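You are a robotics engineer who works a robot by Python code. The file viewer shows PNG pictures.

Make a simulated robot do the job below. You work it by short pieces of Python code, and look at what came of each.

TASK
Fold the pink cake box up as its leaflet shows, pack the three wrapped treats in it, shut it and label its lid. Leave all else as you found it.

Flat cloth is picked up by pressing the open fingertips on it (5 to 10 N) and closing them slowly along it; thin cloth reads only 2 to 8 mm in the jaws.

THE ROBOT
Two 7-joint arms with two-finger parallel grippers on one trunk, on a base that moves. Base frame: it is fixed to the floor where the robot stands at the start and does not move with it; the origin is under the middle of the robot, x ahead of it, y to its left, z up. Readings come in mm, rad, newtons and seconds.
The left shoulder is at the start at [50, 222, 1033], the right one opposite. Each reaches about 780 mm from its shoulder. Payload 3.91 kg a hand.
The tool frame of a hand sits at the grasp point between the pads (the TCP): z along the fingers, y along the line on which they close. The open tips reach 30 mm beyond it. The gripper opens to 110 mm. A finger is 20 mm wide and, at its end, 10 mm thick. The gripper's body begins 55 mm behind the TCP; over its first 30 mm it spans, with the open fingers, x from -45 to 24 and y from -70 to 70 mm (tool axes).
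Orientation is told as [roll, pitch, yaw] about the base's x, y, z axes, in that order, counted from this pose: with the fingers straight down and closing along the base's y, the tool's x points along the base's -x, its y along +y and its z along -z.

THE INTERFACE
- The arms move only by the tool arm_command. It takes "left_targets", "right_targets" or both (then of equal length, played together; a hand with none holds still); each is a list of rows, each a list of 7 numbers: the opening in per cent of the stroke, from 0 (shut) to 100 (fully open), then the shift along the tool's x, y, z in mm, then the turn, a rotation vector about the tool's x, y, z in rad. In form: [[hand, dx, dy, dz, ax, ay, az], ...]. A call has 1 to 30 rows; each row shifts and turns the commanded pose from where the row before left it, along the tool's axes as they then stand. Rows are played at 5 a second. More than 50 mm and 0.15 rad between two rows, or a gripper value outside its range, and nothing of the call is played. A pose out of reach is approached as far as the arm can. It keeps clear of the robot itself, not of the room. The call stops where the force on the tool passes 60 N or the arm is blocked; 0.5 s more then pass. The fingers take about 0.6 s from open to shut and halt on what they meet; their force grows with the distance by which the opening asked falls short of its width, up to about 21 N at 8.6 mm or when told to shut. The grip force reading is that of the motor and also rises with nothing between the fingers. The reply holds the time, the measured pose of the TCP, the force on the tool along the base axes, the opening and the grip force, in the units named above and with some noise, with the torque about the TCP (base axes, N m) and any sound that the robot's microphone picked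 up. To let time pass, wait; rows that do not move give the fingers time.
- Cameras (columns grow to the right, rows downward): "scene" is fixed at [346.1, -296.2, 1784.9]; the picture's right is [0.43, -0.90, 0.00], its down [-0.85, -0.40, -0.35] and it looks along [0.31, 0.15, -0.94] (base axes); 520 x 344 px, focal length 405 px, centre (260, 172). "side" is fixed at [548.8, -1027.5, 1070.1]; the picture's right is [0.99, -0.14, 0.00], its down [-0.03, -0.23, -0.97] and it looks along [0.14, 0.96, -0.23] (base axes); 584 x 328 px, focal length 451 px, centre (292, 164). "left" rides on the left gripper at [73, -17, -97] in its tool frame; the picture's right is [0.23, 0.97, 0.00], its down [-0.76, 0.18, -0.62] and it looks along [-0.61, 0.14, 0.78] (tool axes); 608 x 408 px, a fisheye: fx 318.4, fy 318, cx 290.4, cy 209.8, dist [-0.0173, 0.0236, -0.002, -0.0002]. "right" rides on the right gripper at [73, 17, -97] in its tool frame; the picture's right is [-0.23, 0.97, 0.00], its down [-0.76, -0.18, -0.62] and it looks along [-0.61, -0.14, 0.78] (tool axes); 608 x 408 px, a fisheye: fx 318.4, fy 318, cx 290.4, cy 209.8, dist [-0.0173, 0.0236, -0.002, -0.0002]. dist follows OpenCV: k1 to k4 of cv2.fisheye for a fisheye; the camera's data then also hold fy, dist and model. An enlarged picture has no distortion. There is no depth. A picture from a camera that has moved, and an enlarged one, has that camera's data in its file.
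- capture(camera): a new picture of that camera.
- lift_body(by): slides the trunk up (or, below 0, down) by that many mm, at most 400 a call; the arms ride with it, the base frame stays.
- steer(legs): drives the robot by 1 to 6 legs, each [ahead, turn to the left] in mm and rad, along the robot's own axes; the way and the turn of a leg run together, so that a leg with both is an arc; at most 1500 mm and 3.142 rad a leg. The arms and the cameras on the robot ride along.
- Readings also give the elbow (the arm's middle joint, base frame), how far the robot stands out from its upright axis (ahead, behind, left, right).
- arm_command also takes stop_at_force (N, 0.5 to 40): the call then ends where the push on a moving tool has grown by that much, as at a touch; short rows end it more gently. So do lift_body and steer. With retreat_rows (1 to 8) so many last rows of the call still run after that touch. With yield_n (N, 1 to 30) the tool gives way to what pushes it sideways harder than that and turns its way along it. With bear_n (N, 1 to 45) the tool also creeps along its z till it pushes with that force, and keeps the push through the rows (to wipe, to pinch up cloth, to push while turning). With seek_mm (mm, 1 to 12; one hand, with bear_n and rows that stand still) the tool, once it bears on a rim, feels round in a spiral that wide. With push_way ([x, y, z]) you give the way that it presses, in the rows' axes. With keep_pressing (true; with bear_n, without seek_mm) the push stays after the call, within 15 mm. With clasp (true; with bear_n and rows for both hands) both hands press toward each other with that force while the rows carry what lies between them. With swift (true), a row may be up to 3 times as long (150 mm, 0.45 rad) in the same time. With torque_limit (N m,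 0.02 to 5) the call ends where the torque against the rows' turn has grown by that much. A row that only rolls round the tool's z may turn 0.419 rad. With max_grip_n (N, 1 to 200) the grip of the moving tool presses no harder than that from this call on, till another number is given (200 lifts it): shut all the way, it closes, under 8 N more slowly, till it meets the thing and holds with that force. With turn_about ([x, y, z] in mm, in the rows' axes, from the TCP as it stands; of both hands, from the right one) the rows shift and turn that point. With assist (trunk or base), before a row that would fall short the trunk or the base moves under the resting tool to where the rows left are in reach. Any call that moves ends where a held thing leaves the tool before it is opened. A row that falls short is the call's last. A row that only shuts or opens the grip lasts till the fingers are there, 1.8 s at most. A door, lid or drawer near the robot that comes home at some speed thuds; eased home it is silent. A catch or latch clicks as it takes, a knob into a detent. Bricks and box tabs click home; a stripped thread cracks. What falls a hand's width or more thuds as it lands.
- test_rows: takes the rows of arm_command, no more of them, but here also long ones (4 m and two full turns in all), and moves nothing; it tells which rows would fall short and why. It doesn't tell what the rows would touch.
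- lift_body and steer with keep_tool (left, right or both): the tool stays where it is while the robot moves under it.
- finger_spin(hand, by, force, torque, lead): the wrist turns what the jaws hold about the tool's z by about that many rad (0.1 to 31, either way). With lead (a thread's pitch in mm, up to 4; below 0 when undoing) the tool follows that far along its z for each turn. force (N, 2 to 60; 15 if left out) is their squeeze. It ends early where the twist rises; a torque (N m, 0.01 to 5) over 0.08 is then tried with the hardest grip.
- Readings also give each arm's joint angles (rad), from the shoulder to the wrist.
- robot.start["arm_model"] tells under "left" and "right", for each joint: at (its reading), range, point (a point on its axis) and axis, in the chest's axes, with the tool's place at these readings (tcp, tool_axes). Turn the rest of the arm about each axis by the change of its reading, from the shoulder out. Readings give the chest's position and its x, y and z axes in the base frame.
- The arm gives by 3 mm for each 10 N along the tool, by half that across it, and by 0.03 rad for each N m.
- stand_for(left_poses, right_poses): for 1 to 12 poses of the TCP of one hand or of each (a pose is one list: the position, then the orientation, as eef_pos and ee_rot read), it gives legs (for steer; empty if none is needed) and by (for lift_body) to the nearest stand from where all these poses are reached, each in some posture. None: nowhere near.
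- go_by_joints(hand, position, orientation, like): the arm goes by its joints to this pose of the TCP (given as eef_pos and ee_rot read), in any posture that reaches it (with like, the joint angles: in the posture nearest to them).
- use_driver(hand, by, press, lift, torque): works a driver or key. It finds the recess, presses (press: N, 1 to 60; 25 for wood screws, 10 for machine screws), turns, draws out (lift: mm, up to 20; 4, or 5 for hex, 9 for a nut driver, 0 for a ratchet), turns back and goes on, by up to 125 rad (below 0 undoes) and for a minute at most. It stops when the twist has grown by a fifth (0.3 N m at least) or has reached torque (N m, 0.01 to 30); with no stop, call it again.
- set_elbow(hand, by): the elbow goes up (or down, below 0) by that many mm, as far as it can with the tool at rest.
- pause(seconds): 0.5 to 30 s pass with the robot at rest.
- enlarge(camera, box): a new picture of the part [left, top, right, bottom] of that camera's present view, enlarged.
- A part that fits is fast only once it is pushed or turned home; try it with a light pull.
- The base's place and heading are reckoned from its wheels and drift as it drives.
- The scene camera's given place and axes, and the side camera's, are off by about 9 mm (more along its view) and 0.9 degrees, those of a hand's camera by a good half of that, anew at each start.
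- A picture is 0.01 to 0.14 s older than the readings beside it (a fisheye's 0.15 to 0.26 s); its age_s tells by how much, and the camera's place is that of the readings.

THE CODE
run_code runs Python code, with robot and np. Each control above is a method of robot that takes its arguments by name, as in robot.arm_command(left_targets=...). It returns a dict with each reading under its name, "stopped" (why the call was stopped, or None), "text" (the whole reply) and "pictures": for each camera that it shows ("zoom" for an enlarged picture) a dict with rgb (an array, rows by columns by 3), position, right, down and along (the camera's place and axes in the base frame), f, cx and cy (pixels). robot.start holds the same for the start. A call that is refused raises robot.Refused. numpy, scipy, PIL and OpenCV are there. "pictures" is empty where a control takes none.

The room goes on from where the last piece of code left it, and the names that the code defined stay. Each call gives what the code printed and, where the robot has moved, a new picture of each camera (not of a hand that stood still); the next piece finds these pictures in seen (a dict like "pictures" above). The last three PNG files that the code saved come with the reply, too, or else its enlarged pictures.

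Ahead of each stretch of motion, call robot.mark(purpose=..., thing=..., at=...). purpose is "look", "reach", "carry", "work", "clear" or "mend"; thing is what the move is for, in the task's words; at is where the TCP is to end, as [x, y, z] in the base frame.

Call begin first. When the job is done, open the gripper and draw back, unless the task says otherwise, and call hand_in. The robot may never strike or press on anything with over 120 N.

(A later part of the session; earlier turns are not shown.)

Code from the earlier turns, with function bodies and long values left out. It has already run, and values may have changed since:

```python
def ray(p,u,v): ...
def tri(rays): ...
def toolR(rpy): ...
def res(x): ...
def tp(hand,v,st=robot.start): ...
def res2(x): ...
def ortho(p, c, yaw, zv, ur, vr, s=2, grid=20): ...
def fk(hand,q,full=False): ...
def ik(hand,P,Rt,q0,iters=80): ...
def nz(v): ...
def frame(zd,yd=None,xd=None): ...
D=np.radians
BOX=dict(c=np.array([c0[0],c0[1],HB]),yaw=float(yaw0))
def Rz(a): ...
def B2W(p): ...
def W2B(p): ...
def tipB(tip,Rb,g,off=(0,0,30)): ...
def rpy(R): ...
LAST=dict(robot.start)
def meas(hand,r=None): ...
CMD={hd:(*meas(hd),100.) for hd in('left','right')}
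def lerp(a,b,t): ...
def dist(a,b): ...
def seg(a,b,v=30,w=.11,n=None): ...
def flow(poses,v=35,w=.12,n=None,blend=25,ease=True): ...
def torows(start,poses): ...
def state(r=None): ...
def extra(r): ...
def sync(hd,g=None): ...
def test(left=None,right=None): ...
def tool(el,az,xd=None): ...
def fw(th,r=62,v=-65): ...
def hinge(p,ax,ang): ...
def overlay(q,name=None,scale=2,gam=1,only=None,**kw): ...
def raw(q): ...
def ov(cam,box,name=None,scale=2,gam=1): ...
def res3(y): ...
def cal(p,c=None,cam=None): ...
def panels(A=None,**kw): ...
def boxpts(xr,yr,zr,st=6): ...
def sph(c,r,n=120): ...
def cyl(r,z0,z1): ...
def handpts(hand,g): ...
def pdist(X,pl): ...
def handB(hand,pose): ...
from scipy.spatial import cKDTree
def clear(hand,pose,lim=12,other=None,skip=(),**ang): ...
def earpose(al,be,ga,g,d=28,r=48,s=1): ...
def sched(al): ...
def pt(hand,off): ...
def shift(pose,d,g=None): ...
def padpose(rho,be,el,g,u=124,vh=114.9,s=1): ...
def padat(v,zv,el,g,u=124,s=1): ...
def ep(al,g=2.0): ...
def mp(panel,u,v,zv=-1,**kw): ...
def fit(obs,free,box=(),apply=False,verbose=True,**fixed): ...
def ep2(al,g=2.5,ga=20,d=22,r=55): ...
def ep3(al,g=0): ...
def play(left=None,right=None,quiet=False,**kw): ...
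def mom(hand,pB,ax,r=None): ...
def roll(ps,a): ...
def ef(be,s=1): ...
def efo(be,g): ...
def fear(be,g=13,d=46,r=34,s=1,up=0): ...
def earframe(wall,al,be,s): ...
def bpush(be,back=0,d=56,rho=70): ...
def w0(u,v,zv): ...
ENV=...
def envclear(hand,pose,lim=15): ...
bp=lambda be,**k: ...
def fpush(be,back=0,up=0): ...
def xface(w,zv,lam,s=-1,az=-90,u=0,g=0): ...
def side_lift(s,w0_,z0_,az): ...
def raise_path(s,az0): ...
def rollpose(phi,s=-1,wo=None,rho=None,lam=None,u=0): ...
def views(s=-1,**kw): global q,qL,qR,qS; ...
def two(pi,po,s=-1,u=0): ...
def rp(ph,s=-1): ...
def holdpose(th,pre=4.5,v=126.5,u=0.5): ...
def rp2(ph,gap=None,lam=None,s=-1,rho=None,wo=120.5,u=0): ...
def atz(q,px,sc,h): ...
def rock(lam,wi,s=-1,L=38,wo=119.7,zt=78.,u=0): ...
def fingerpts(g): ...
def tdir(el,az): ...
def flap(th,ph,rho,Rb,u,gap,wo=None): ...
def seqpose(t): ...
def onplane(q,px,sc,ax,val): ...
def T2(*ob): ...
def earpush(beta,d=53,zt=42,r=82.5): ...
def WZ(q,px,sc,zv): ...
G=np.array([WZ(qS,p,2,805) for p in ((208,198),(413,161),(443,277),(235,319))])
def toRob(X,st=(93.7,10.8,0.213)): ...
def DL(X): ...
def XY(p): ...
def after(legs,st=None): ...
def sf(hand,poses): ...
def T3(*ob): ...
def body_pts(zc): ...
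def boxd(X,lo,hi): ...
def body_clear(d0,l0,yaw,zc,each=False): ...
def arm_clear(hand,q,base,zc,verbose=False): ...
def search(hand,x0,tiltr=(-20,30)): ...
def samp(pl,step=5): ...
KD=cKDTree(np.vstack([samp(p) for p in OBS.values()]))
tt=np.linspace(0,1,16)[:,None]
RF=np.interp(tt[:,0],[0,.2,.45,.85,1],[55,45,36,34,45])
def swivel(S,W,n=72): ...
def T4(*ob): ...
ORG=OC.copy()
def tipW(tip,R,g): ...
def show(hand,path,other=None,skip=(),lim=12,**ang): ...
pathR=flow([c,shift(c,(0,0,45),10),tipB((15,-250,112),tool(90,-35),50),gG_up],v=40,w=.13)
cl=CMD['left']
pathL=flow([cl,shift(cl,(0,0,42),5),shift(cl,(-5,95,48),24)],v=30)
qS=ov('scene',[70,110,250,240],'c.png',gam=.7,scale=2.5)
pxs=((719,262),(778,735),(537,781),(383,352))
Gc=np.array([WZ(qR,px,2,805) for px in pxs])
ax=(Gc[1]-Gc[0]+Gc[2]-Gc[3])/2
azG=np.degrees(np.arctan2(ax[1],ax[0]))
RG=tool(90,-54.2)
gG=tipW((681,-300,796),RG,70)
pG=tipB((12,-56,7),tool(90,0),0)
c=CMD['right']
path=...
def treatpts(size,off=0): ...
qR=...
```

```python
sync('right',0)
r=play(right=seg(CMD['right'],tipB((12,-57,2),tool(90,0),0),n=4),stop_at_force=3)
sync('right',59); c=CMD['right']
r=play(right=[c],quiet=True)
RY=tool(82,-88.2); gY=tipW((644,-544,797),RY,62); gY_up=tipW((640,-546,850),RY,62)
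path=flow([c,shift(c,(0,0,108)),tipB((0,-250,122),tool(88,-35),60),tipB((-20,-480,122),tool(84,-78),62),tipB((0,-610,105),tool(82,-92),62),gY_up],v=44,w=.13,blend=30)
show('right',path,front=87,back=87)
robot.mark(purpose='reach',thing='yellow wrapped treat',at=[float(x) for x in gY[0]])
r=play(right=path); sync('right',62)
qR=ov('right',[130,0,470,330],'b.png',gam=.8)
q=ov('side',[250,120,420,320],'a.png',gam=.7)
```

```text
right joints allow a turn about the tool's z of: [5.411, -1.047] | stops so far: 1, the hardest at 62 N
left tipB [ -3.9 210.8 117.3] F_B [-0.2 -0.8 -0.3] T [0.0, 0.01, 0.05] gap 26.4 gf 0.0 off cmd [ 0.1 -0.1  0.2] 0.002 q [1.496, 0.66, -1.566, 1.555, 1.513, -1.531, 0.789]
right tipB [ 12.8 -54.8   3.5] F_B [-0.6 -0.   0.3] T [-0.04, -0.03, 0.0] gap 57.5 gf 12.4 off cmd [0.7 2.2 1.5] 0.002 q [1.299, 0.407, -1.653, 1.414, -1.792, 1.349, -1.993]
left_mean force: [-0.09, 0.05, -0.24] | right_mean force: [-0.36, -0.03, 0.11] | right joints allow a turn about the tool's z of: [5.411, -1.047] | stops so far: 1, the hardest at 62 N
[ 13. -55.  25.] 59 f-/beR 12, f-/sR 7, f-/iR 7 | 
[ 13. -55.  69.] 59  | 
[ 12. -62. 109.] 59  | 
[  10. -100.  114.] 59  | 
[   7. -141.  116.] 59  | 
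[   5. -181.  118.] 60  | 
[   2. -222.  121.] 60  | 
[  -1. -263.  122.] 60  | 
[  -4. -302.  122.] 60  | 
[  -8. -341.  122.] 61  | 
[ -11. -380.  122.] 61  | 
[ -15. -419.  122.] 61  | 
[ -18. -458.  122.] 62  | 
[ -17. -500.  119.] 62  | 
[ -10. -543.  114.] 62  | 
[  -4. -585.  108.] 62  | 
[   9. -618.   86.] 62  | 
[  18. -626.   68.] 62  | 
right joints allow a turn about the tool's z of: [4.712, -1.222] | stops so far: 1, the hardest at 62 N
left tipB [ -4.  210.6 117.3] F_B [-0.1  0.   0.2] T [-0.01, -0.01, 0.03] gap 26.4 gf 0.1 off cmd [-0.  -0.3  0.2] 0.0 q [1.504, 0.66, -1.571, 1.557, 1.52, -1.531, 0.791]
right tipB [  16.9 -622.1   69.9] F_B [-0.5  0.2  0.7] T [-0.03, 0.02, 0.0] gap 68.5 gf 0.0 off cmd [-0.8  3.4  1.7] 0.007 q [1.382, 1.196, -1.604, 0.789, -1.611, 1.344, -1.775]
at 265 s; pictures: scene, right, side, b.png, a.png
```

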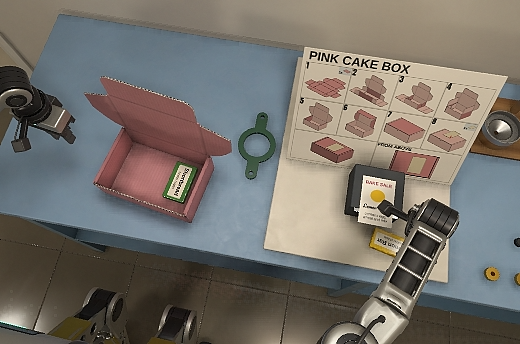

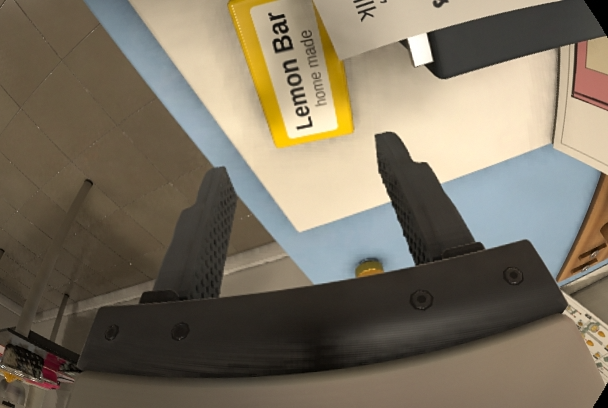

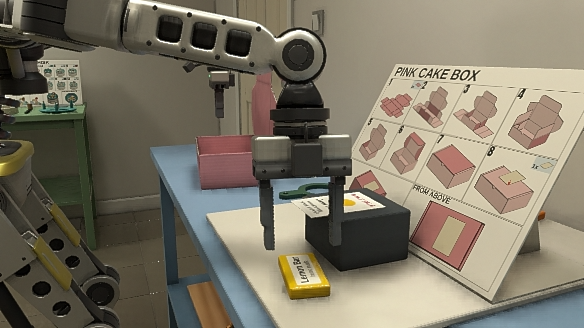

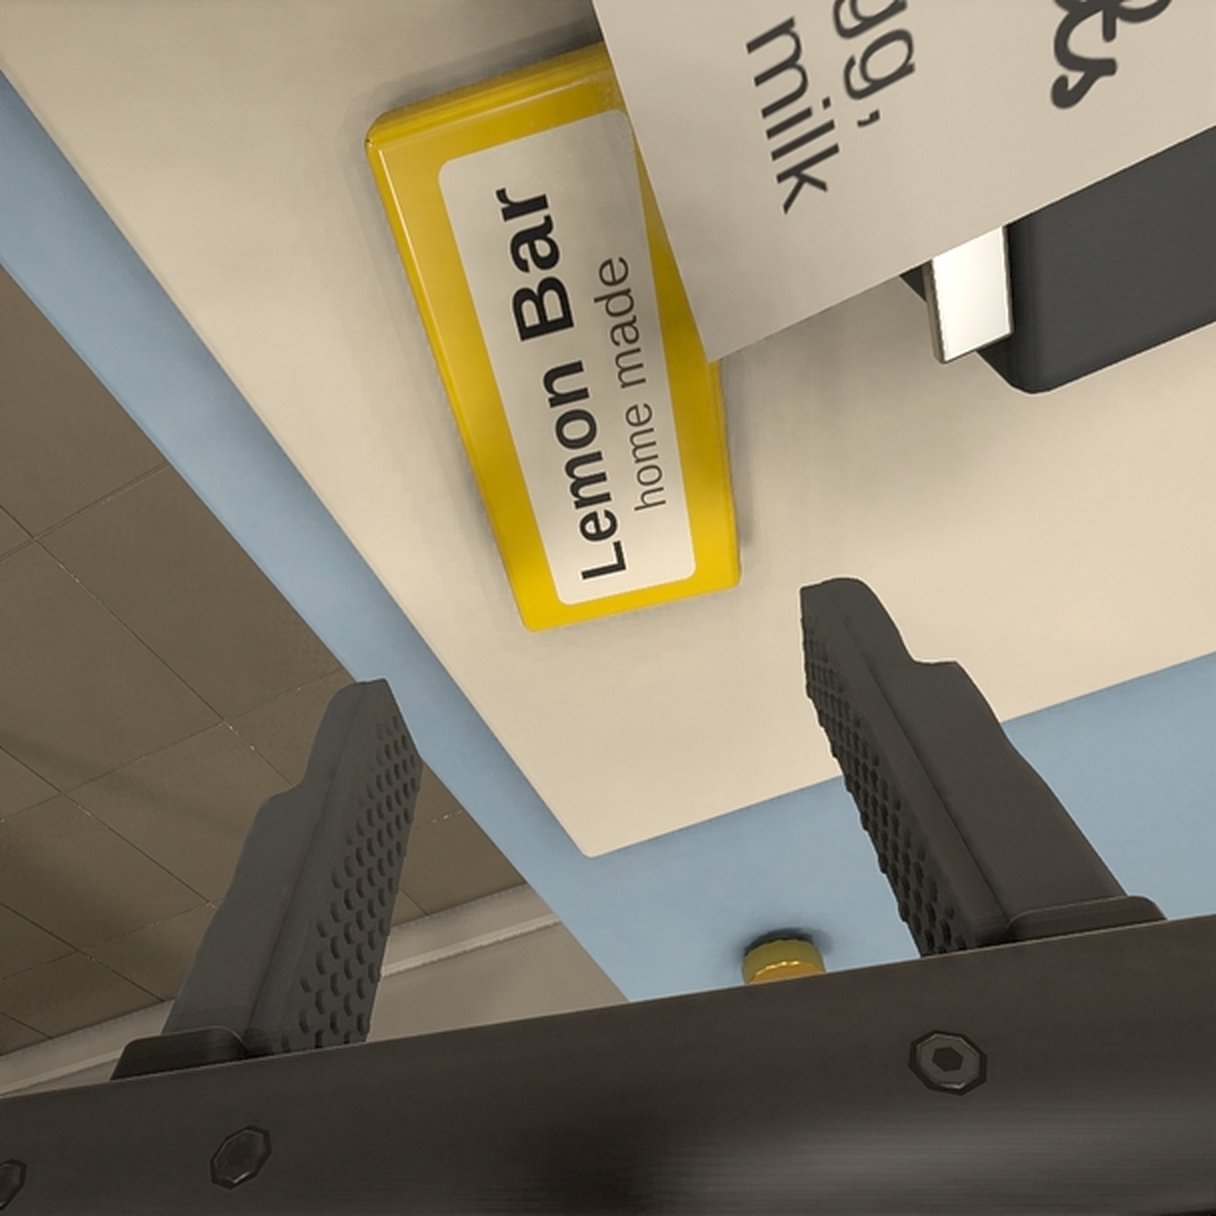

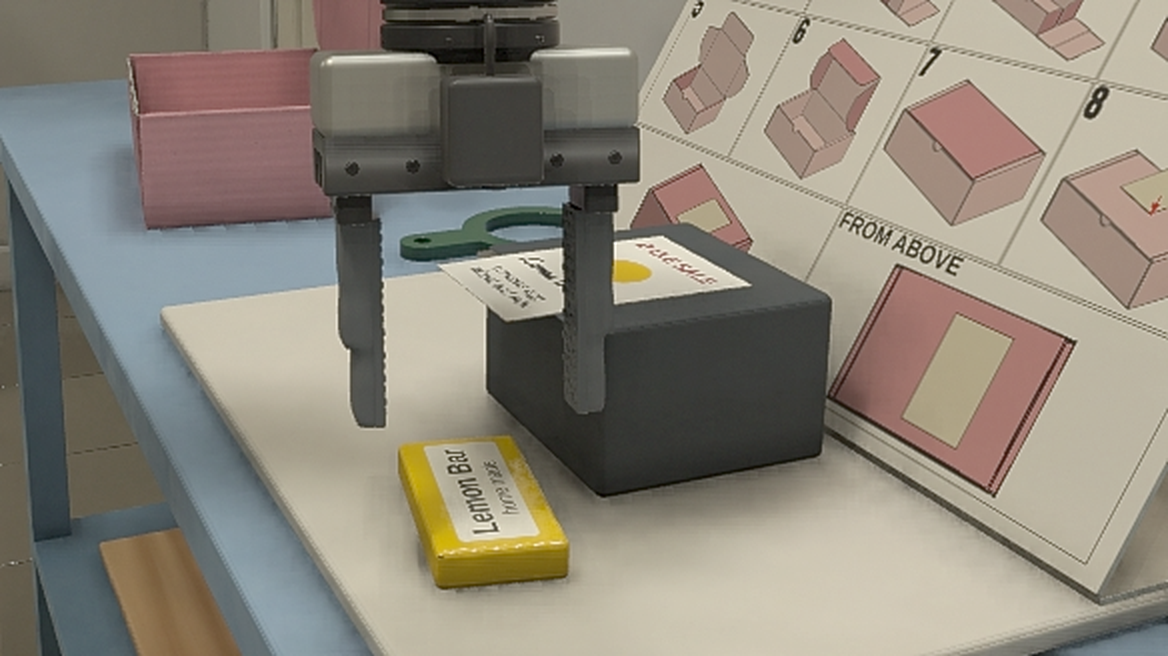

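```python
for px in((365,148),(524,633),(742,586)): print(WZ(qR,px,2,807.5).round(1))
print('label corner',T4((qR,(710,362),2),(q,(507,321),2)),'bar',WZ(qR,(943,362),2,866).round(),WZ(qR,(1012,335),2,866).round(),'disp corner',WZ(qR,(1030,392),2,865).round())
gY=tipW((644.5,-543,797.5),RY,62)
r=play(right=flow([CMD['right'],gY],v=25),quiet=True); state()
r=play(right=[(gY[0],gY[1],0)],max_grip_n=18)
c=CMD['right']; 
path=flow([c,(c[0]+[-2,0,22],c[1],0),(c[0]+[-62,0,40],c[1],0),tipB((-50,-560,115),tool(82,-86),0),tipB((-10,-250,122),tool(82,-32),0),tipB((22,-110,116),tool(82,-6),0),tipB((36,14,110),tool(82,0),0),tipB((36,14,26),tool(82,0),0)],v=44,w=.13,blend=24)
Pm,Rm=meas('right'); TY_=(boxpts((619,669),(-561,-466),(792,808),6)-Pm)@Rm
Pn=panels(front=87,back=87)[0]
for p in path:
    Xw=TY_@p[1].T+p[0]; X=W2B(Xw); dd={n:pdist(X,Pn[n]).min() for n in('oR','sR','iR','front','back','lid','wR')}; dd['label']=pdist(Xw,ENV['disp']).min()
    print(W2B(p[0]+30*p[1][:,2]).round(0),min(dd,key=dd.get),round(min(dd.values())),clear('right',(p[0],p[1],44),10,other=CMD['left'],front=87,back=87),envclear('right',(p[0],p[1],44),10))
test(right=path)
```

```text
[ 619.7 -471.4  807.5]
[ 621.9 -560.8  807.5]
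[ 670.4 -559.8  807.5]
label corner (array([ 659.5, -489.3,  866.5]), array([0.5, 0.5])) bar [ 685. -495.  866.] [ 693. -494.  866.] disp corner [ 696. -501.  865.]
right joints allow a turn about the tool's z of: [4.712, -1.047] | stops so far: 1, the hardest at 62 N
left tipB [ -4.  210.5 117.1] F_B [-0.6  1.3  0. ] T [0.03, -0.02, -0.03] gap 26.4 gf 0.0 off cmd [ 0.1 -0.4  0. ] 0.002 q [1.504, 0.66, -1.571, 1.557, 1.52, -1.531, 0.791]
right tipB [  22.8 -625.8   15.7] F_B [-0.2 -0.4 -0.9] T [-0.02, 0.03, 0.01] gap 68.5 gf 0.0 off cmd [ 0.4 -2.8 -0. ] 0.005 q [1.246, 1.08, -1.593, 0.597, -1.536, 1.227, -1.862]
left_mean force: [-0.02, 0.05, 0.06] | right_mean force: [0.02, -0.02, 0.12] | right joints allow a turn about the tool's z of: [4.712, -1.047] | stops so far: 1, the hardest at 62 N
left tipB [ -4.2 210.5 117.2] F_B [ 0.1 -1.5 -0.1] T [-0.02, -0.01, 0.0] gap 26.4 gf 0.1 off cmd [-0.1 -0.4  0.1] 0.002 q [1.504, 0.66, -1.571, 1.557, 1.52, -1.531, 0.791]
right tipB [  22.6 -624.1   17.3] F_B [-0.2  0.   0.6] T [0.04, 0.0, 0.0] gap 49.7 gf 16.5 off cmd [ 0.2 -1.1  1.6] 0.005 q [1.246, 1.082, -1.592, 0.599, -1.538, 1.229, -1.862]
[  16. -622.   36.] label 41  
[ -24. -618.   51.] label 37  
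[ -43. -595.   79.] label 48  
[ -49. -564.  109.] label 59  
[ -45. -523.  116.] label 59  
[ -40. -481.  117.] label 49  
[ -34. -438.  118.] label 61  
[ -28. -395.  119.] label 87  
[ -23. -353.  120.] label 119  
[ -18. -310.  121.] oR 126  
[ -12. -267.  122.] oR 91  
[  -4. -226.  121.] oR 61  
[   5. -186.  119.] oR 39  
[  14. -146.  118.] sR 33  
[  22. -105.  116.] sR 31  
[ 27. -62. 114.] lid 36  
[ 32. -18. 112.] lid 32  
[36. 14. 92.] lid 27  
[36. 14. 48.] back 25  
[36. 14. 26.] back 24  
right 20 every row is in reach
at 267 s; pictures: scene, right, side
```

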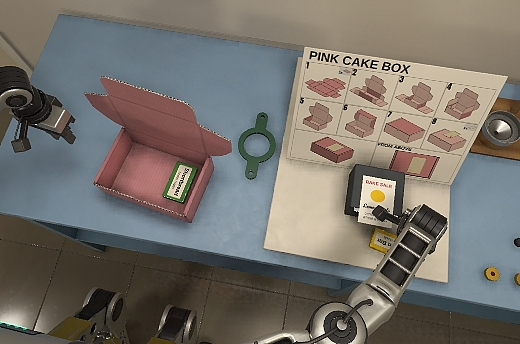

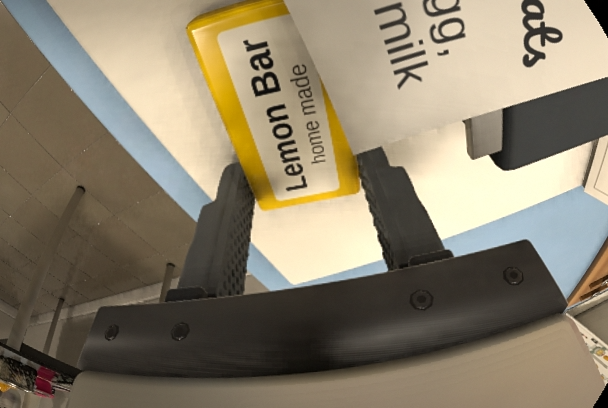

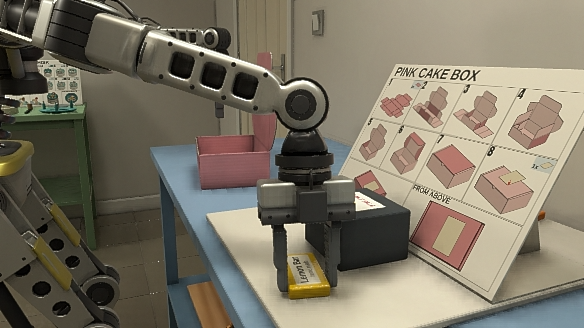

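```python
robot.mark(purpose='carry',thing='yellow wrapped treat',at=[float(x) for x in tipB((36,14,7),tool(82,0),0)[0]])
c=CMD['right']
path1=flow([c,(c[0]+[-2,0,22],c[1],0),(c[0]+[-62,0,40],c[1],0),tipB((-50,-560,115),tool(82,-86),0),tipB((-10,-250,122),tool(82,-32),0)],v=44,w=.13,blend=24)
r=play(right=path1); sync('right',0)
q=ov('side',[170,80,340,220],'a.png',gam=.7)
```

```text
right joints allow a turn about the tool's z of: [4.538, -1.396] | stops so far: 1, the hardest at 62 N
left tipB [ -4.1 210.5 117.2] F_B [-0.4  0.1 -0.7] T [0.01, -0.01, -0.01] gap 26.4 gf 0.0 off cmd [-0.  -0.4  0.1] 0.002 q [1.497, 0.66, -1.574, 1.555, 1.517, -1.524, 0.791]
right tipB [ -12.1 -251.9  122.4] F_B [ 1.1  0.3 -1.8] T [-0.01, -0.05, 0.01] gap 49.7 gf 16.9 off cmd [-2.  -1.8  0.4] 0.008 q [1.449, 1.065, -1.524, 1.948, -1.787, 1.538, -1.592]
at 270 s; pictures: scene, right, side, a.png
```

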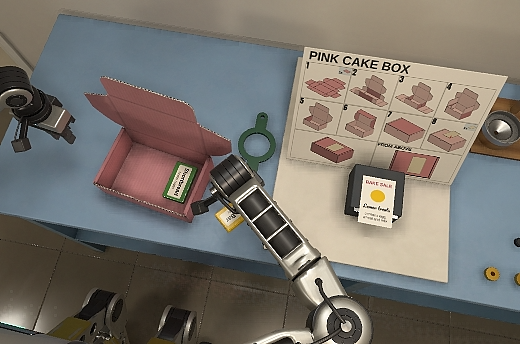

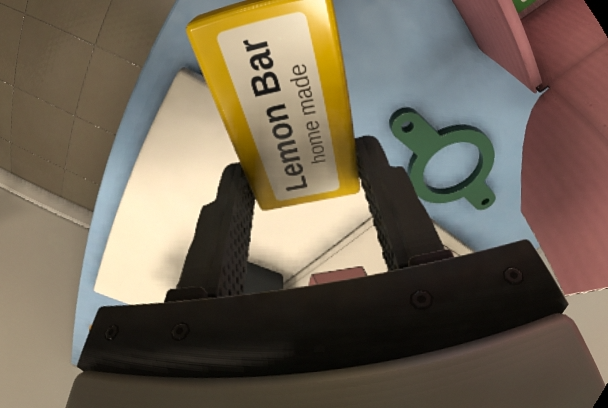

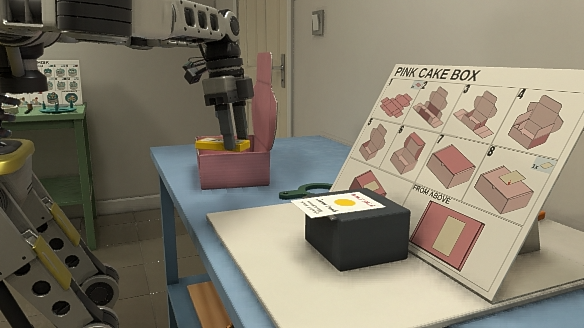

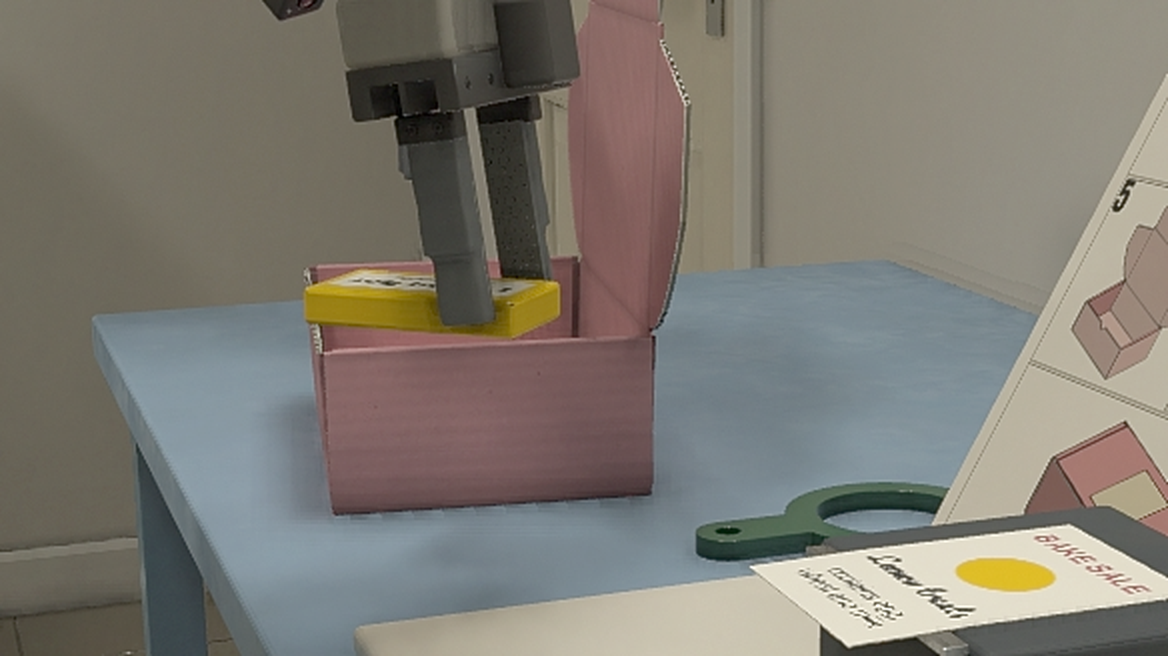

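```python
path=flow([CMD['right'],tipB((22,-110,116),tool(82,-6),0),tipB((36,16,110),tool(82,0),0),tipB((36,16,28),tool(82,0),0)],v=42,w=.13,blend=28)
r=play(right=path); sync('right',0)
r=play(right=seg(CMD['right'],tipB((37,16,4),tool(82,0),0),n=5),stop_at_force=3)
qR=ov('right',[130,0,470,330],'b.png',gam=.7)
```

```text
right joints allow a turn about the tool's z of: [5.236, -1.047] | stops so far: 1, the hardest at 62 N
left tipB [ -4.1 210.5 117.2] F_B [ 0.5 -0.1 -0.6] T [-0.03, -0.01, 0.04] gap 26.4 gf 0.1 off cmd [-0.  -0.4  0.1] 0.002 q [1.504, 0.66, -1.573, 1.557, 1.52, -1.531, 0.791]
right tipB [34.9 16.4 27.3] F_B [-0.5  0.6 -0.8] T [0.0, -0.03, 0.02] gap 49.7 gf 16.8 off cmd [-1.3  0.5 -0.7] 0.008 q [1.346, 0.206, -1.651, 1.306, -1.894, 1.349, -1.883]
right joints allow a turn about the tool's z of: [5.236, -1.047] | stops so far: 1, the hardest at 62 N | stopped in row 5 (right hand): the force on the tool changed by as much as was asked; the commanded pose now lies on the row's line, as far along as the tool got
STOPPED stopped in row 5 (right hand): the force on the tool changed by as much as was asked; the commanded pose now lies on the row's line, as far along as the tool got 
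left tipB [ -4.3 210.5 117.1] F_B [-0.8 -0.4 -0.1] T [-0.02, 0.0, -0.01] gap 26.4 gf 0.0 off cmd [-0.2 -0.4  0. ] 0.002 q [1.504, 0.66, -1.573, 1.557, 1.52, -1.531, 0.791]
right tipB [38.2 15.4  8.1] F_B [-0.7 -0.4  0. ] T [0.0, -0.08, 0.0] gap 49.7 gf 16.9 off cmd [0. 0. 0.] 0.0 q [1.312, 0.195, -1.662, 1.258, -1.902, 1.314, -1.899]
at 274 s; pictures: scene, right, side, b.png
```

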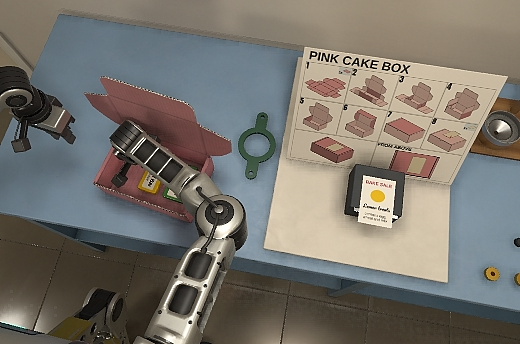

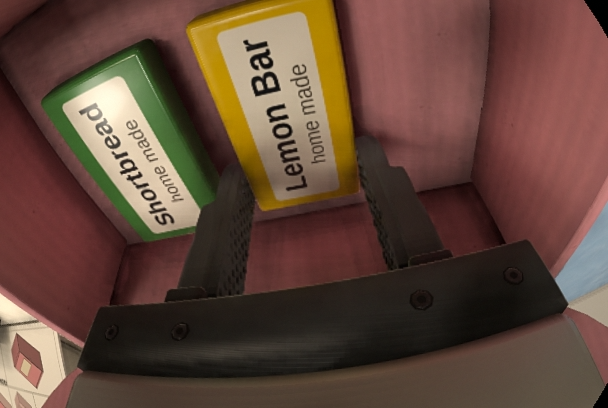

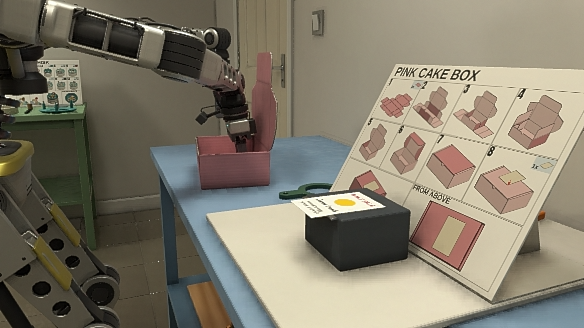

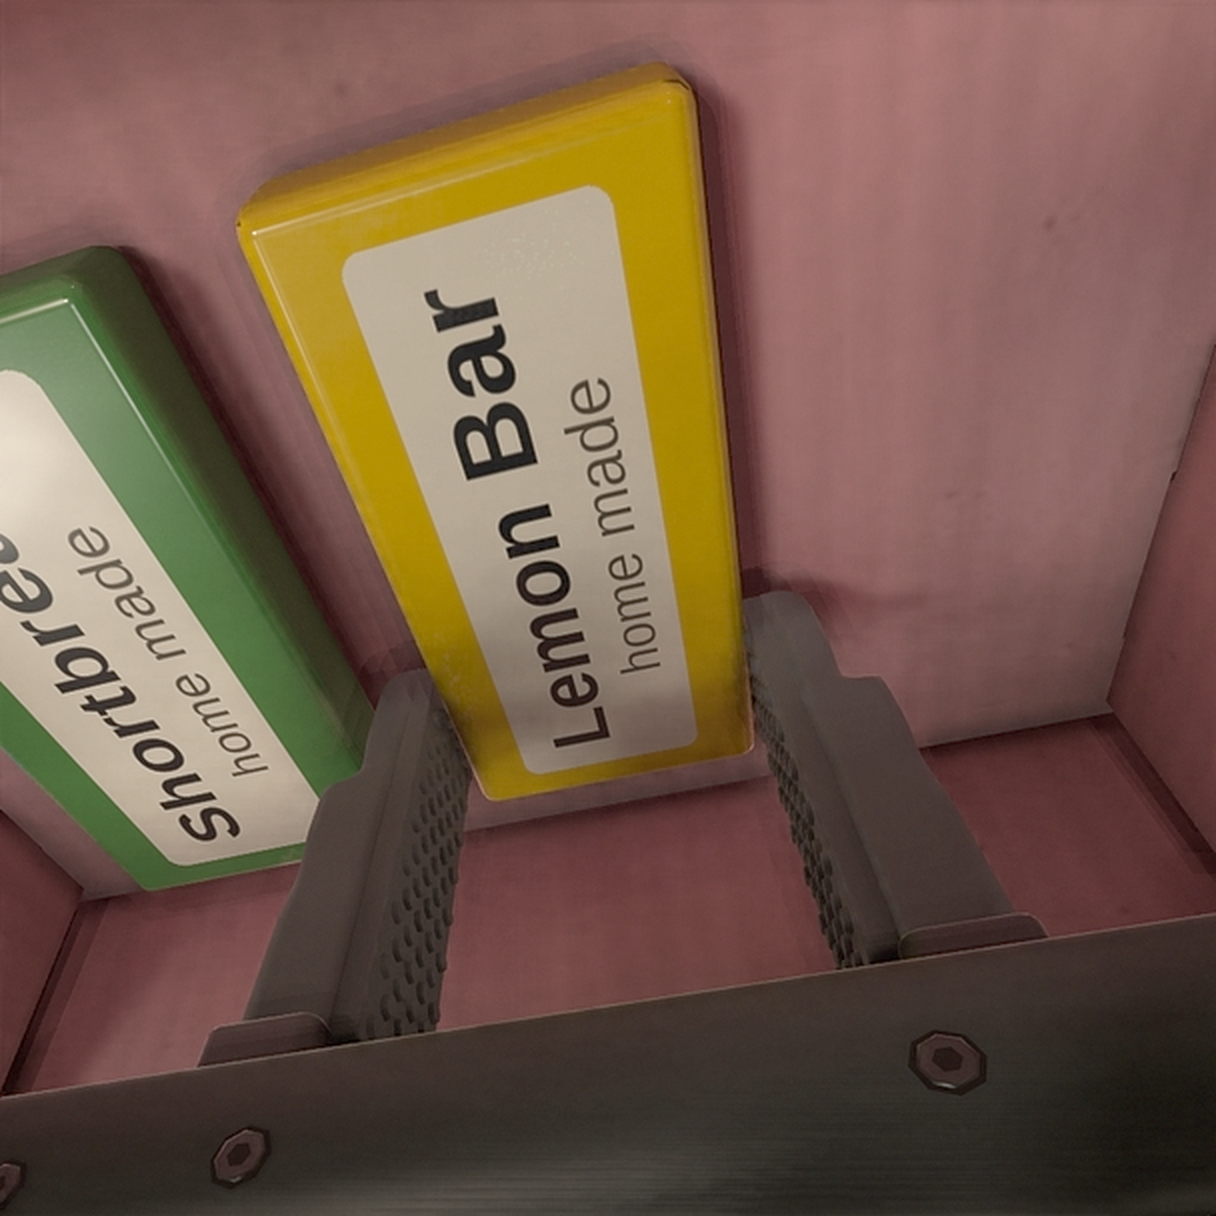

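```python
def over(el,az): return tool(el,az)@np.diag([-1.,-1,1])     # camera on top
BOXT=np.array([660,200.])
lidpts=np.vstack([samp(np.array(pl)+[BOXT[0],BOXT[1],782],6) for n,pl in panels(front=87,back=87)[0].items() if n in('lid','tuck','wR','oR','front','sR')])
KD2=cKDTree(lidpts)
def armpts(hand,q,base,zc):
    P,R,pts,ax=fk(hand,q,True); Rb=Rz(base[2]); o=np.array([base[0],base[1],zc]); W=pts@Rb.T+o; P=Rb@P+o; R=Rb@R
    parts={'upper':(W[1]+(W[3]-W[1])*tt,np.full(16,52.)),'fore':(W[3]+(W[5]-W[3])*tt,RF),'neck':(W[5]+(P-105*R[:,2]-W[5])*tt[::3],np.full(6,42.))}
    return parts,P,R,W
def armclear(hand,q,base,zc,g=100):
    parts,P,R,W=armpts(hand,q,base,zc)
    for k,v in handpts(hand,g).items():
        if k!='wrist': parts[k]=(v[::2]@R.T+P,0)
    out={}
    for k,(X,rad) in parts.items():
        out[k+'/leaf']=(KD.query(X)[0]-rad-3).min(); out[k+'/wall']=(1028-X[:,0]-rad).min(); out[k+'/box']=(KD2.query(X)[0]-rad).min()
        if k[0]!='f' or k=='fore': out[k+'/board']=(X[:,2]-rad-792).min()
    return {k:round(v) for k,v in sorted(out.items(),key=lambda kv:kv[1])[:3]},W
def ikT(hand,tip,R,base,zc,q0): return ik(hand,(np.array(tip,float)-30*R[:,2]-[base[0],base[1],zc])@Rz(base[2]),Rz(base[2]).T@R,q0)
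for base,zc in(((200,-250,D(-66)),1050),((195,-250,D(-66)),1000),((225,-300,D(-52)),1040)):
    print('stand',base,zc,'body',body_clear(*base,zc,True))
    q=np.array(LAST['left_joint angles'])
    way=[((660,-390,zc-190),tool(90,-20)),((720,-250,zc-180),tool(90,30)),((840,-250,850),over(85,-110)),((915,-330,835),over(60,-85)),((925,-450,825),over(38,-80)),((930,-540,815),over(28,-79)),((940,-606,802),over(26,-79))]
    for tip,R in way:
        q,e1,e2,m=ikT('left',tip,R,base,zc,q); c,W=armclear('left',q,base,zc)
        print(tip,q.round(2),round(e1,1),round(e2,2),'m',round(m,2),c,'elbow',W[3].round())
```

```text
stand (200, -250, np.float64(-1.1519173063162575)) 1050 body [ 32.  56.  19. 221. 267.  45.]
(660, -390, 860) [ 1.4   1.56 -1.29  2.2   1.64 -1.66  1.45] 0.0 0.0 m 0.31 {'f+/leaf': 36, 'body/leaf': 53, 'f-/leaf': 59} elbow [ 705. -106. 1052.]
(720, -250, 870) [ 1.    2.17 -1.1   2.2   1.81 -1.38  1.76] 0.0 0.0 m 0.32 {'f-/leaf': 49, 'body/leaf': 59, 'neck/leaf': 92} elbow [ 608.   11. 1140.]
(840, -250, 850) [ 0.84  1.98 -1.08  1.66  1.91 -1.31  2.08] 0.0 0.0 m 0.58 {'cam/leaf': 38, 'fore/leaf': 89, 'neck/leaf': 89} elbow [ 651.  -28. 1126.]
(915, -330, 835) [ 1.12  1.79 -1.33  1.35  2.13 -1.04  2.22] 0.0 0.0 m 0.74 {'f-/wall': 43, 'body/wall': 50, 'cam/wall': 77} elbow [ 677.  -50. 1074.]
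(925, -450, 825) [ 1.15  1.62 -1.49  1.33  2.52 -0.59  2.03] 0.0 0.0 m 0.35 {'f+/leaf': 1, 'f-/wall': 36, 'body/wall': 48} elbow [ 698.  -88. 1050.]
(930, -540, 815) [ 0.32  1.22 -0.31  1.18  2.08 -0.6   2.17] 0.0 0.0 m 0.79 {'body/leaf': -1, 'f+/leaf': 17, 'body/board': 29} elbow [ 698. -139.  954.]
(940, -606, 802) [ 0.6   0.88 -0.16  0.91  1.66 -0.78  2.15] 0.0 0.0 m 0.85 {'body/board': 12, 'f-/wall': 22, 'neck/leaf': 26} elbow [ 682. -226.  902.]
stand (195, -250, np.float64(-1.1519173063162575)) 1000 body [ 42.  61.  20. 200. 269.  37.]
(660, -390, 810) [ 1.4   1.56 -1.28  2.18  1.63 -1.66  1.43] 0.0 0.0 m 0.33 {'f+/leaf': 24, 'body/leaf': 28, 'f-/leaf': 34} elbow [ 699. -105. 1002.]
(720, -250, 820) [ 0.99  2.16 -1.1   2.18  1.81 -1.38  1.74] 0.0 0.0 m 0.34 {'body/leaf': 48, 'f-/leaf': 49, 'neck/leaf': 81} elbow [ 604.   10. 1090.]
(840, -250, 850) [ 0.75  2.02 -0.9   1.61  1.97 -1.43  2.05] 0.0 0.0 m 0.55 {'cam/leaf': 38, 'fore/leaf': 89, 'neck/leaf': 89} elbow [ 641.  -30. 1093.]
(915, -330, 835) [ 1.05  1.79 -1.12  1.32  2.09 -1.18  2.27] 0.0 0.0 m 0.73 {'f-/wall': 43, 'body/wall': 50, 'fore/box': 67} elbow [ 672.  -51. 1032.]
(925, -450, 825) [ 1.18  1.65 -1.35  1.34  2.34 -0.71  2.21] 0.0 0.0 m 0.52 {'f+/leaf': 1, 'f-/wall': 36, 'body/wall': 48} elbow [ 690.  -81. 1006.]
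(930, -540, 815) [ 0.59  1.38 -0.66  1.22  2.25 -0.58  2.2 ] 0.0 0.0 m 0.62 {'body/leaf': -1, 'f+/leaf': 17, 'body/board': 29} elbow [ 704. -134.  953.]
(940, -606, 802) [ 0.7   1.02 -0.38  0.98  1.78 -0.75  2.27] 0.0 0.0 m 0.73 {'body/board': 12, 'f-/wall': 22, 'neck/leaf': 26} elbow [ 695. -211.  889.]
stand (225, -300, np.float64(-0.9075712110370514)) 1040 body [ 31.  55.   0. 161. 338.  -1.]
(660, -390, 850) [ 1.64  1.3  -1.54  2.22  1.65 -1.64  1.48] 0.0 0.0 m 0.3 {'f+/leaf': 33, 'body/leaf': 48, 'f-/leaf': 54} elbow [ 713. -107. 1048.]
(720, -250, 860) [ 1.03  1.88 -0.98  2.22  1.74 -1.53  1.82] 0.0 0.0 m 0.29 {'f-/leaf': 49, 'body/leaf': 57, 'neck/leaf': 90} elbow [ 622.   21. 1088.]
(840, -250, 850) [ 0.76  1.71 -0.76  1.69  1.75 -1.51  2.15] 0.0 0.0 m 0.5 {'cam/leaf': 38, 'fore/box': 81, 'upper/box': 84} elbow [ 659.  -13. 1071.]
(915, -330, 835) [ 0.75  1.54 -0.78  1.39  1.93 -1.17  2.32] 0.0 0.0 m 0.68 {'f-/wall': 43, 'body/wall': 50, 'fore/box': 55} elbow [ 681.  -40. 1034.]
(925, -450, 825) [ 0.6   1.33 -0.63  1.38  1.99 -0.78  2.33] 0.0 0.0 m 0.67 {'f+/leaf': 1, 'f-/wall': 36, 'body/wall': 48} elbow [693. -74. 981.]
(930, -540, 815) [ 0.63  1.   -0.48  1.24  1.77 -0.73  2.32] 0.0 0.0 m 0.68 {'body/leaf': -1, 'f+/leaf': 17, 'body/board': 29} elbow [ 694. -140.  914.]
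(940, -606, 802) [ 0.76  0.71 -0.36  0.99  1.55 -0.81  2.23] 0.0 0.0 m 0.77 {'body/board': 12, 'f-/wall': 22, 'neck/leaf': 26} elbow [ 685. -222.  886.]
at 274 s; pictures: none, as the robot has not moved
```

```python
sync('right',50); c=CMD['right']
robot.mark(purpose='clear',thing='yellow wrapped treat',at=[float(x) for x in tipB((-110,-200,135),tool(85,0),50)[0]])
r=play(right=[c],quiet=True,max_grip_n=200)
pathR=flow([c,shift(c,(-8,0,100)),tipB((-30,-60,130),tool(83,0),50),tipB((-110,-200,135),tool(85,0),50)],v=42,w=.13)
T=tool(90,0); gw=tipB((0,115.5,42),T,24)
pL=flow([CMD['left'],tipB((0,116,108),T,24),gw],v=28)
pathL=[CMD['left']]*4+pL
for i,p in enumerate(pathL): print(W2B(p[0]+30*p[1][:,2]).round(0),clear('left',p,6,other=pathR[min(i,len(pathR)-1)],front=87,back=87),'|',clear('right',pathR[min(i,len(pathR)-1)],10,front=87,back=87))
robot.mark(purpose='reach',thing='cake box',at=[float(x) for x in gw[0]])
r=play(left=pathL,right=pathR,max_grip_n=200)
r=play(left=[(gw[0],gw[1],0)])
qL=ov('left',[0,0,400,300],'b.png',gam=.7)
```

```text
left_mean force: [0.16, -0.19, 0.24] | right_mean force: [-0.11, 0.01, 0.18] | right joints allow a turn about the tool's z of: [5.236, -1.047] | stops so far: 1, the hardest at 62 N
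[ -4. 211. 117.]  | 
[ -4. 211. 117.]  | 
[ -4. 211. 117.]  | 
[ -4. 211. 117.]  | 
[ -3. 198. 116.]  | 
[ -2. 172. 113.]  | 
[ -1. 146. 111.]  | 
[ -0. 121. 105.]  | 
[ -0. 116.  81.]  | 
[  0. 116.  55.]  | 
[  0. 116.  42.]  | 
left joints allow a turn about the tool's z of: [3.84, -2.094] | right joints allow a turn about the tool's z of: [4.887, -1.047] | stops so far: 1, the hardest at 62 N
left tipB [  0.3 113.7  41.3] F_B [ 0.3 -0.4  0.3] T [0.0, 0.0, 0.01] gap 26.4 gf 0.0 off cmd [ 0.3 -1.8 -0.7] 0.004 q [1.367, 0.389, -1.628, 1.417, 1.407, -1.412, 0.941]
right tipB [-110.5 -200.4  135.8] F_B [-0.1 -0.4 -0.1] T [-0.01, 0.01, 0.02] gap 55.4 gf 0.2 off cmd [-0.6 -0.4  0.8] 0.005 q [1.48, 1.115, -1.531, 2.318, -1.714, 1.545, -1.834]
left_mean force: [-0.01, -0.1, 0.3] | right_mean force: [-0.19, -0.51, -0.23] | left joints allow a turn about the tool's z of: [3.84, -2.094] | stops so far: 1, the hardest at 62 N
left tipB [  0.  113.5  41.2] F_B [-0.1  1.1 -0.7] T [-0.04, -0.01, -0.02] gap 9.3 gf 21.1 off cmd [ 0.1 -2.  -0.8] 0.003 q [1.367, 0.389, -1.628, 1.419, 1.405, -1.412, 0.939]
right tipB [-110.3 -200.3  135.9] F_B [-0.2  1.   0.1] T [-0.02, 0.01, 0.01] gap 55.4 gf 0.2 off cmd [-0.4 -0.4  0.9] 0.005 q [1.48, 1.115, -1.531, 2.316, -1.714, 1.545, -1.834]
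at 278 s; pictures: scene, right, left, side, b.png
```

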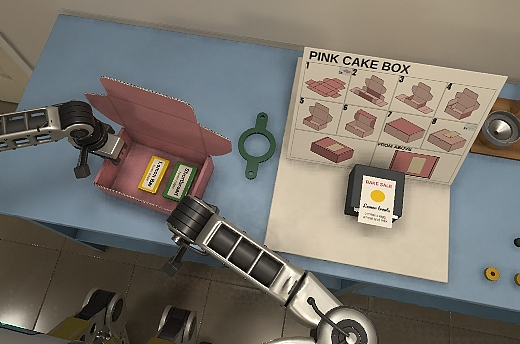

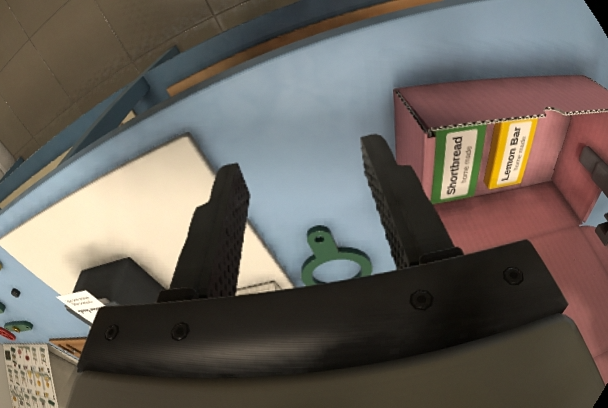

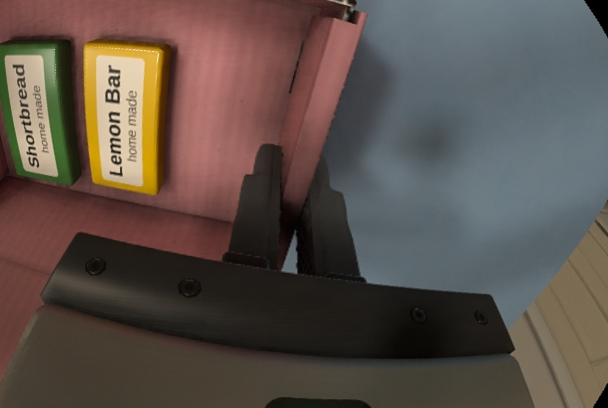

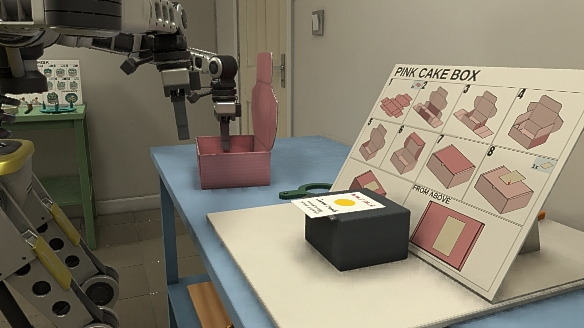

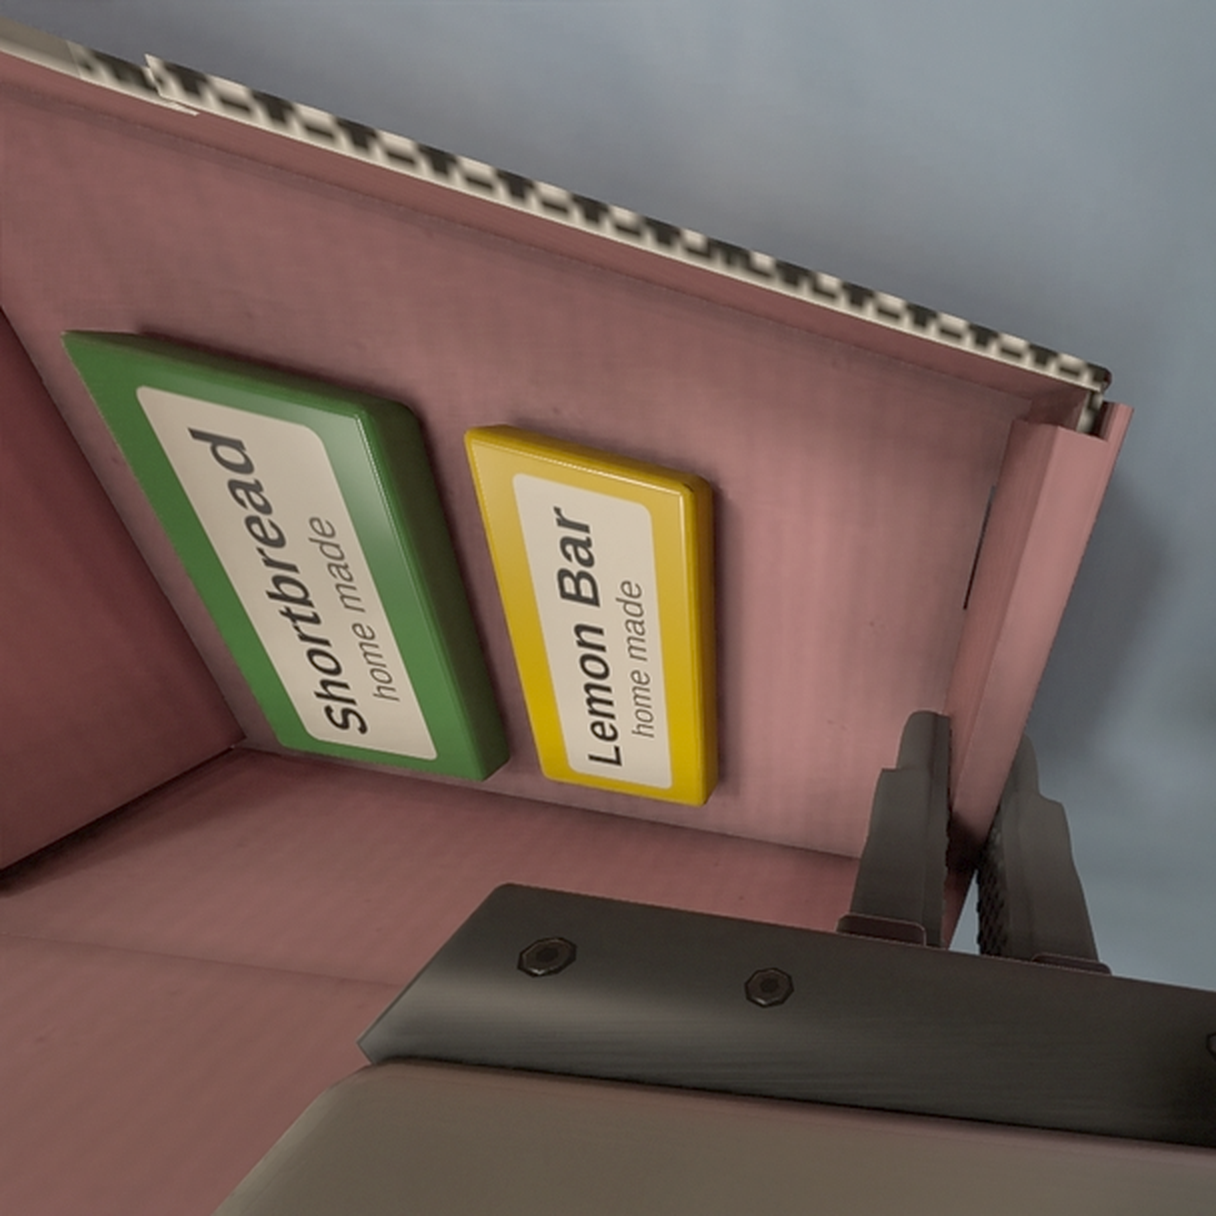

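```python
import types
names=[k for k,v in globals().items() if isinstance(v,types.FunctionType)]
qs=ov('scene',[0,0,520,344],'a.png',2); qd=ov('side',[0,0,584,328],'b.png',2)
state()
print(LAST['text'])
```

```text
left tipB [  0.  113.5  41.2] F_B [-0.1  1.1 -0.7] T [-0.04, -0.01, -0.02] gap 9.3 gf 21.1 off cmd [ 0.1 -2.  -0.8] 0.003 q [1.367, 0.389, -1.628, 1.419, 1.405, -1.412, 0.939]
right tipB [-110.3 -200.3  135.9] F_B [-0.2  1.   0.1] T [-0.02, 0.01, 0.01] gap 55.4 gf 0.2 off cmd [-0.4 -0.4  0.9] 0.005 q [1.48, 1.115, -1.531, 2.316, -1.714, 1.545, -1.834]
t: 277.8
left_eef_pos: [548.6, 187.6, 853.0]
left_ee_rot: [-0.001, 0.003, 0.101]
left_contact_force: [-0.2, 1.1, -0.7]
left_mean force: [-0.01, -0.1, 0.3]
left_ft_torque: [-0.04, -0.01, -0.02]
left_finger_gap: 9.3
left_grasp_force: 21.1
left_joint angles: [1.367, 0.389, -1.628, 1.419, 1.405, -1.412, 0.939]
left_elbow: [348.1, 386.1, 1091.5]
right_eef_pos: [467.5, -136.0, 947.6]
right_ee_rot: [0.001, -0.089, 0.105]
right_contact_force: [-0.3, 1.0, 0.1]
right_mean force: [-0.19, -0.51, -0.23]
right_ft_torque: [-0.02, 0.01, 0.01]
right_finger_gap: 55.4
right_grasp_force: 0.2
right_joint angles: [1.48, 1.115, -1.531, 2.316, -1.714, 1.545, -1.834]
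right_elbow: [383.4, -419.8, 1137.4]
left joints allow a turn about the tool's z of: [3.84, -2.094]
trunk travel left (down, up): [-390.0, 92.0]
robot x, y, heading: [93.7, 10.8, 0.213]
stands out: [532.0, 293.0, 379.0, 538.0]
chest position: [89.7, 8.3, 1150.4]
chest axes: [[0.9781, 0.2081, 0.0], [-0.2081, 0.9781, 0.0], [0.0, 0.0, 1.0]]
stops so far: 1, the hardest at 62 N
at 278 s; pictures: a.png, b.png
```

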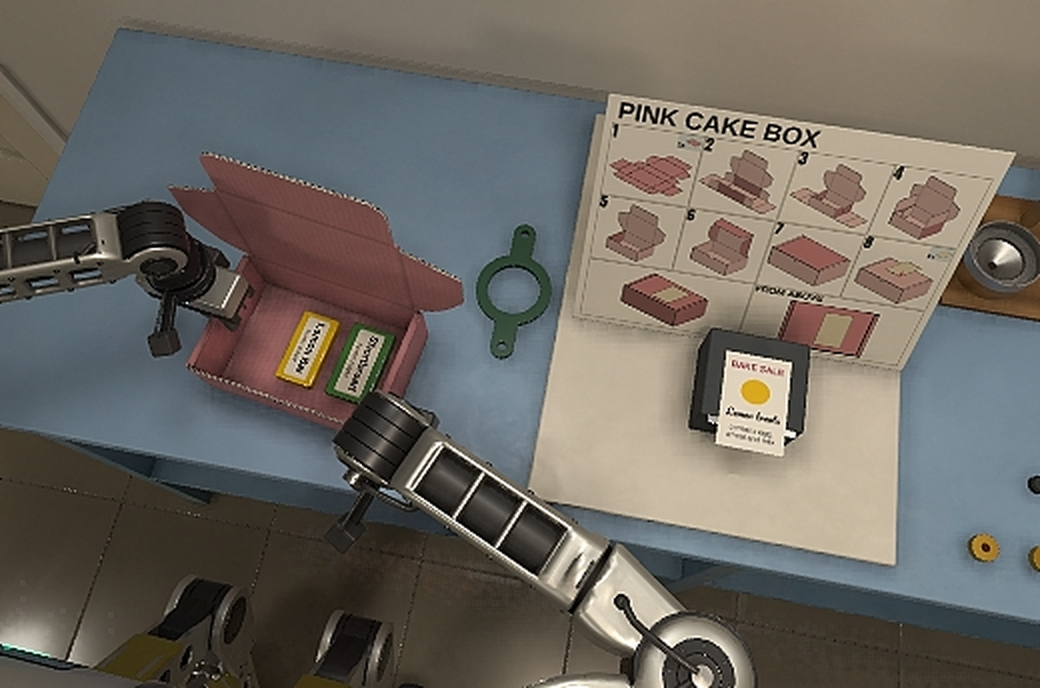

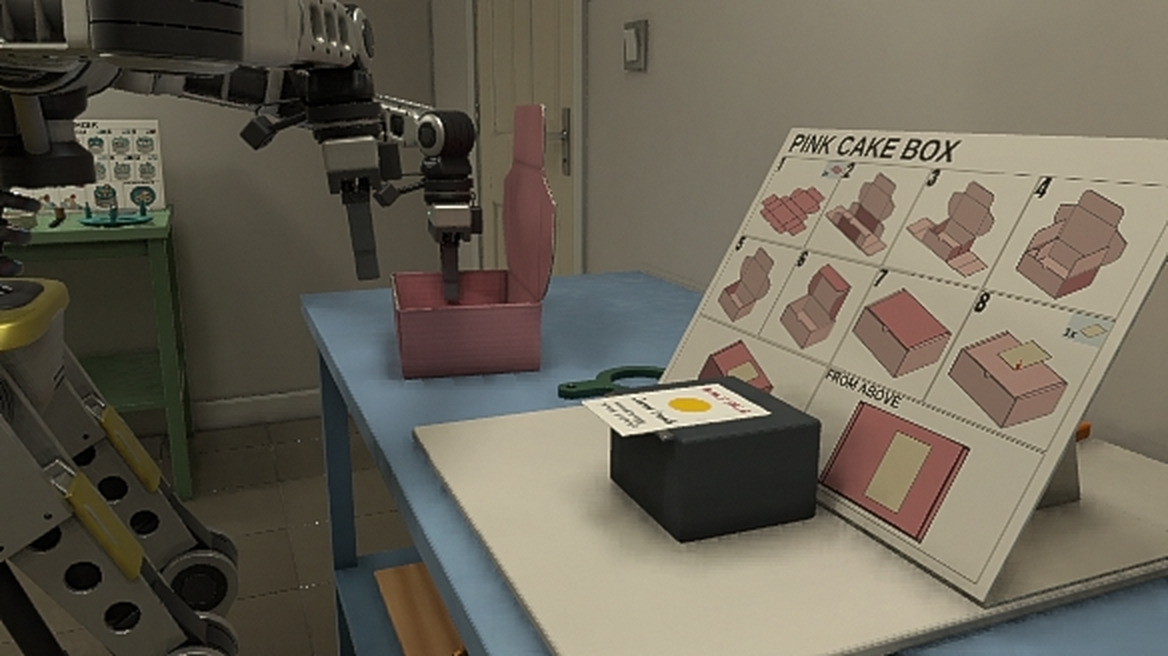

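```python
q1=ov('side',[510,190,584,260],'a.png',2); q2=ov('scene',[120,135,220,215],'b.png',2); q3=ov('scene',[440,60,520,180],'c.png',2)
print(ORG,RG,RY, DL(BOX['c']))
```

```text
[ 938. -594.  795.] [[-0.585  0.811  0.   ]
 [ 0.811  0.585 -0.   ]
 [-0.    -0.    -1.   ]] [[-0.031  1.     0.004]
 [ 0.99   0.031 -0.139]
 [-0.139 -0.    -0.99 ]] [561.594 -60.048 781.8  ]
at 278 s; pictures: a.png, b.png, c.png
```

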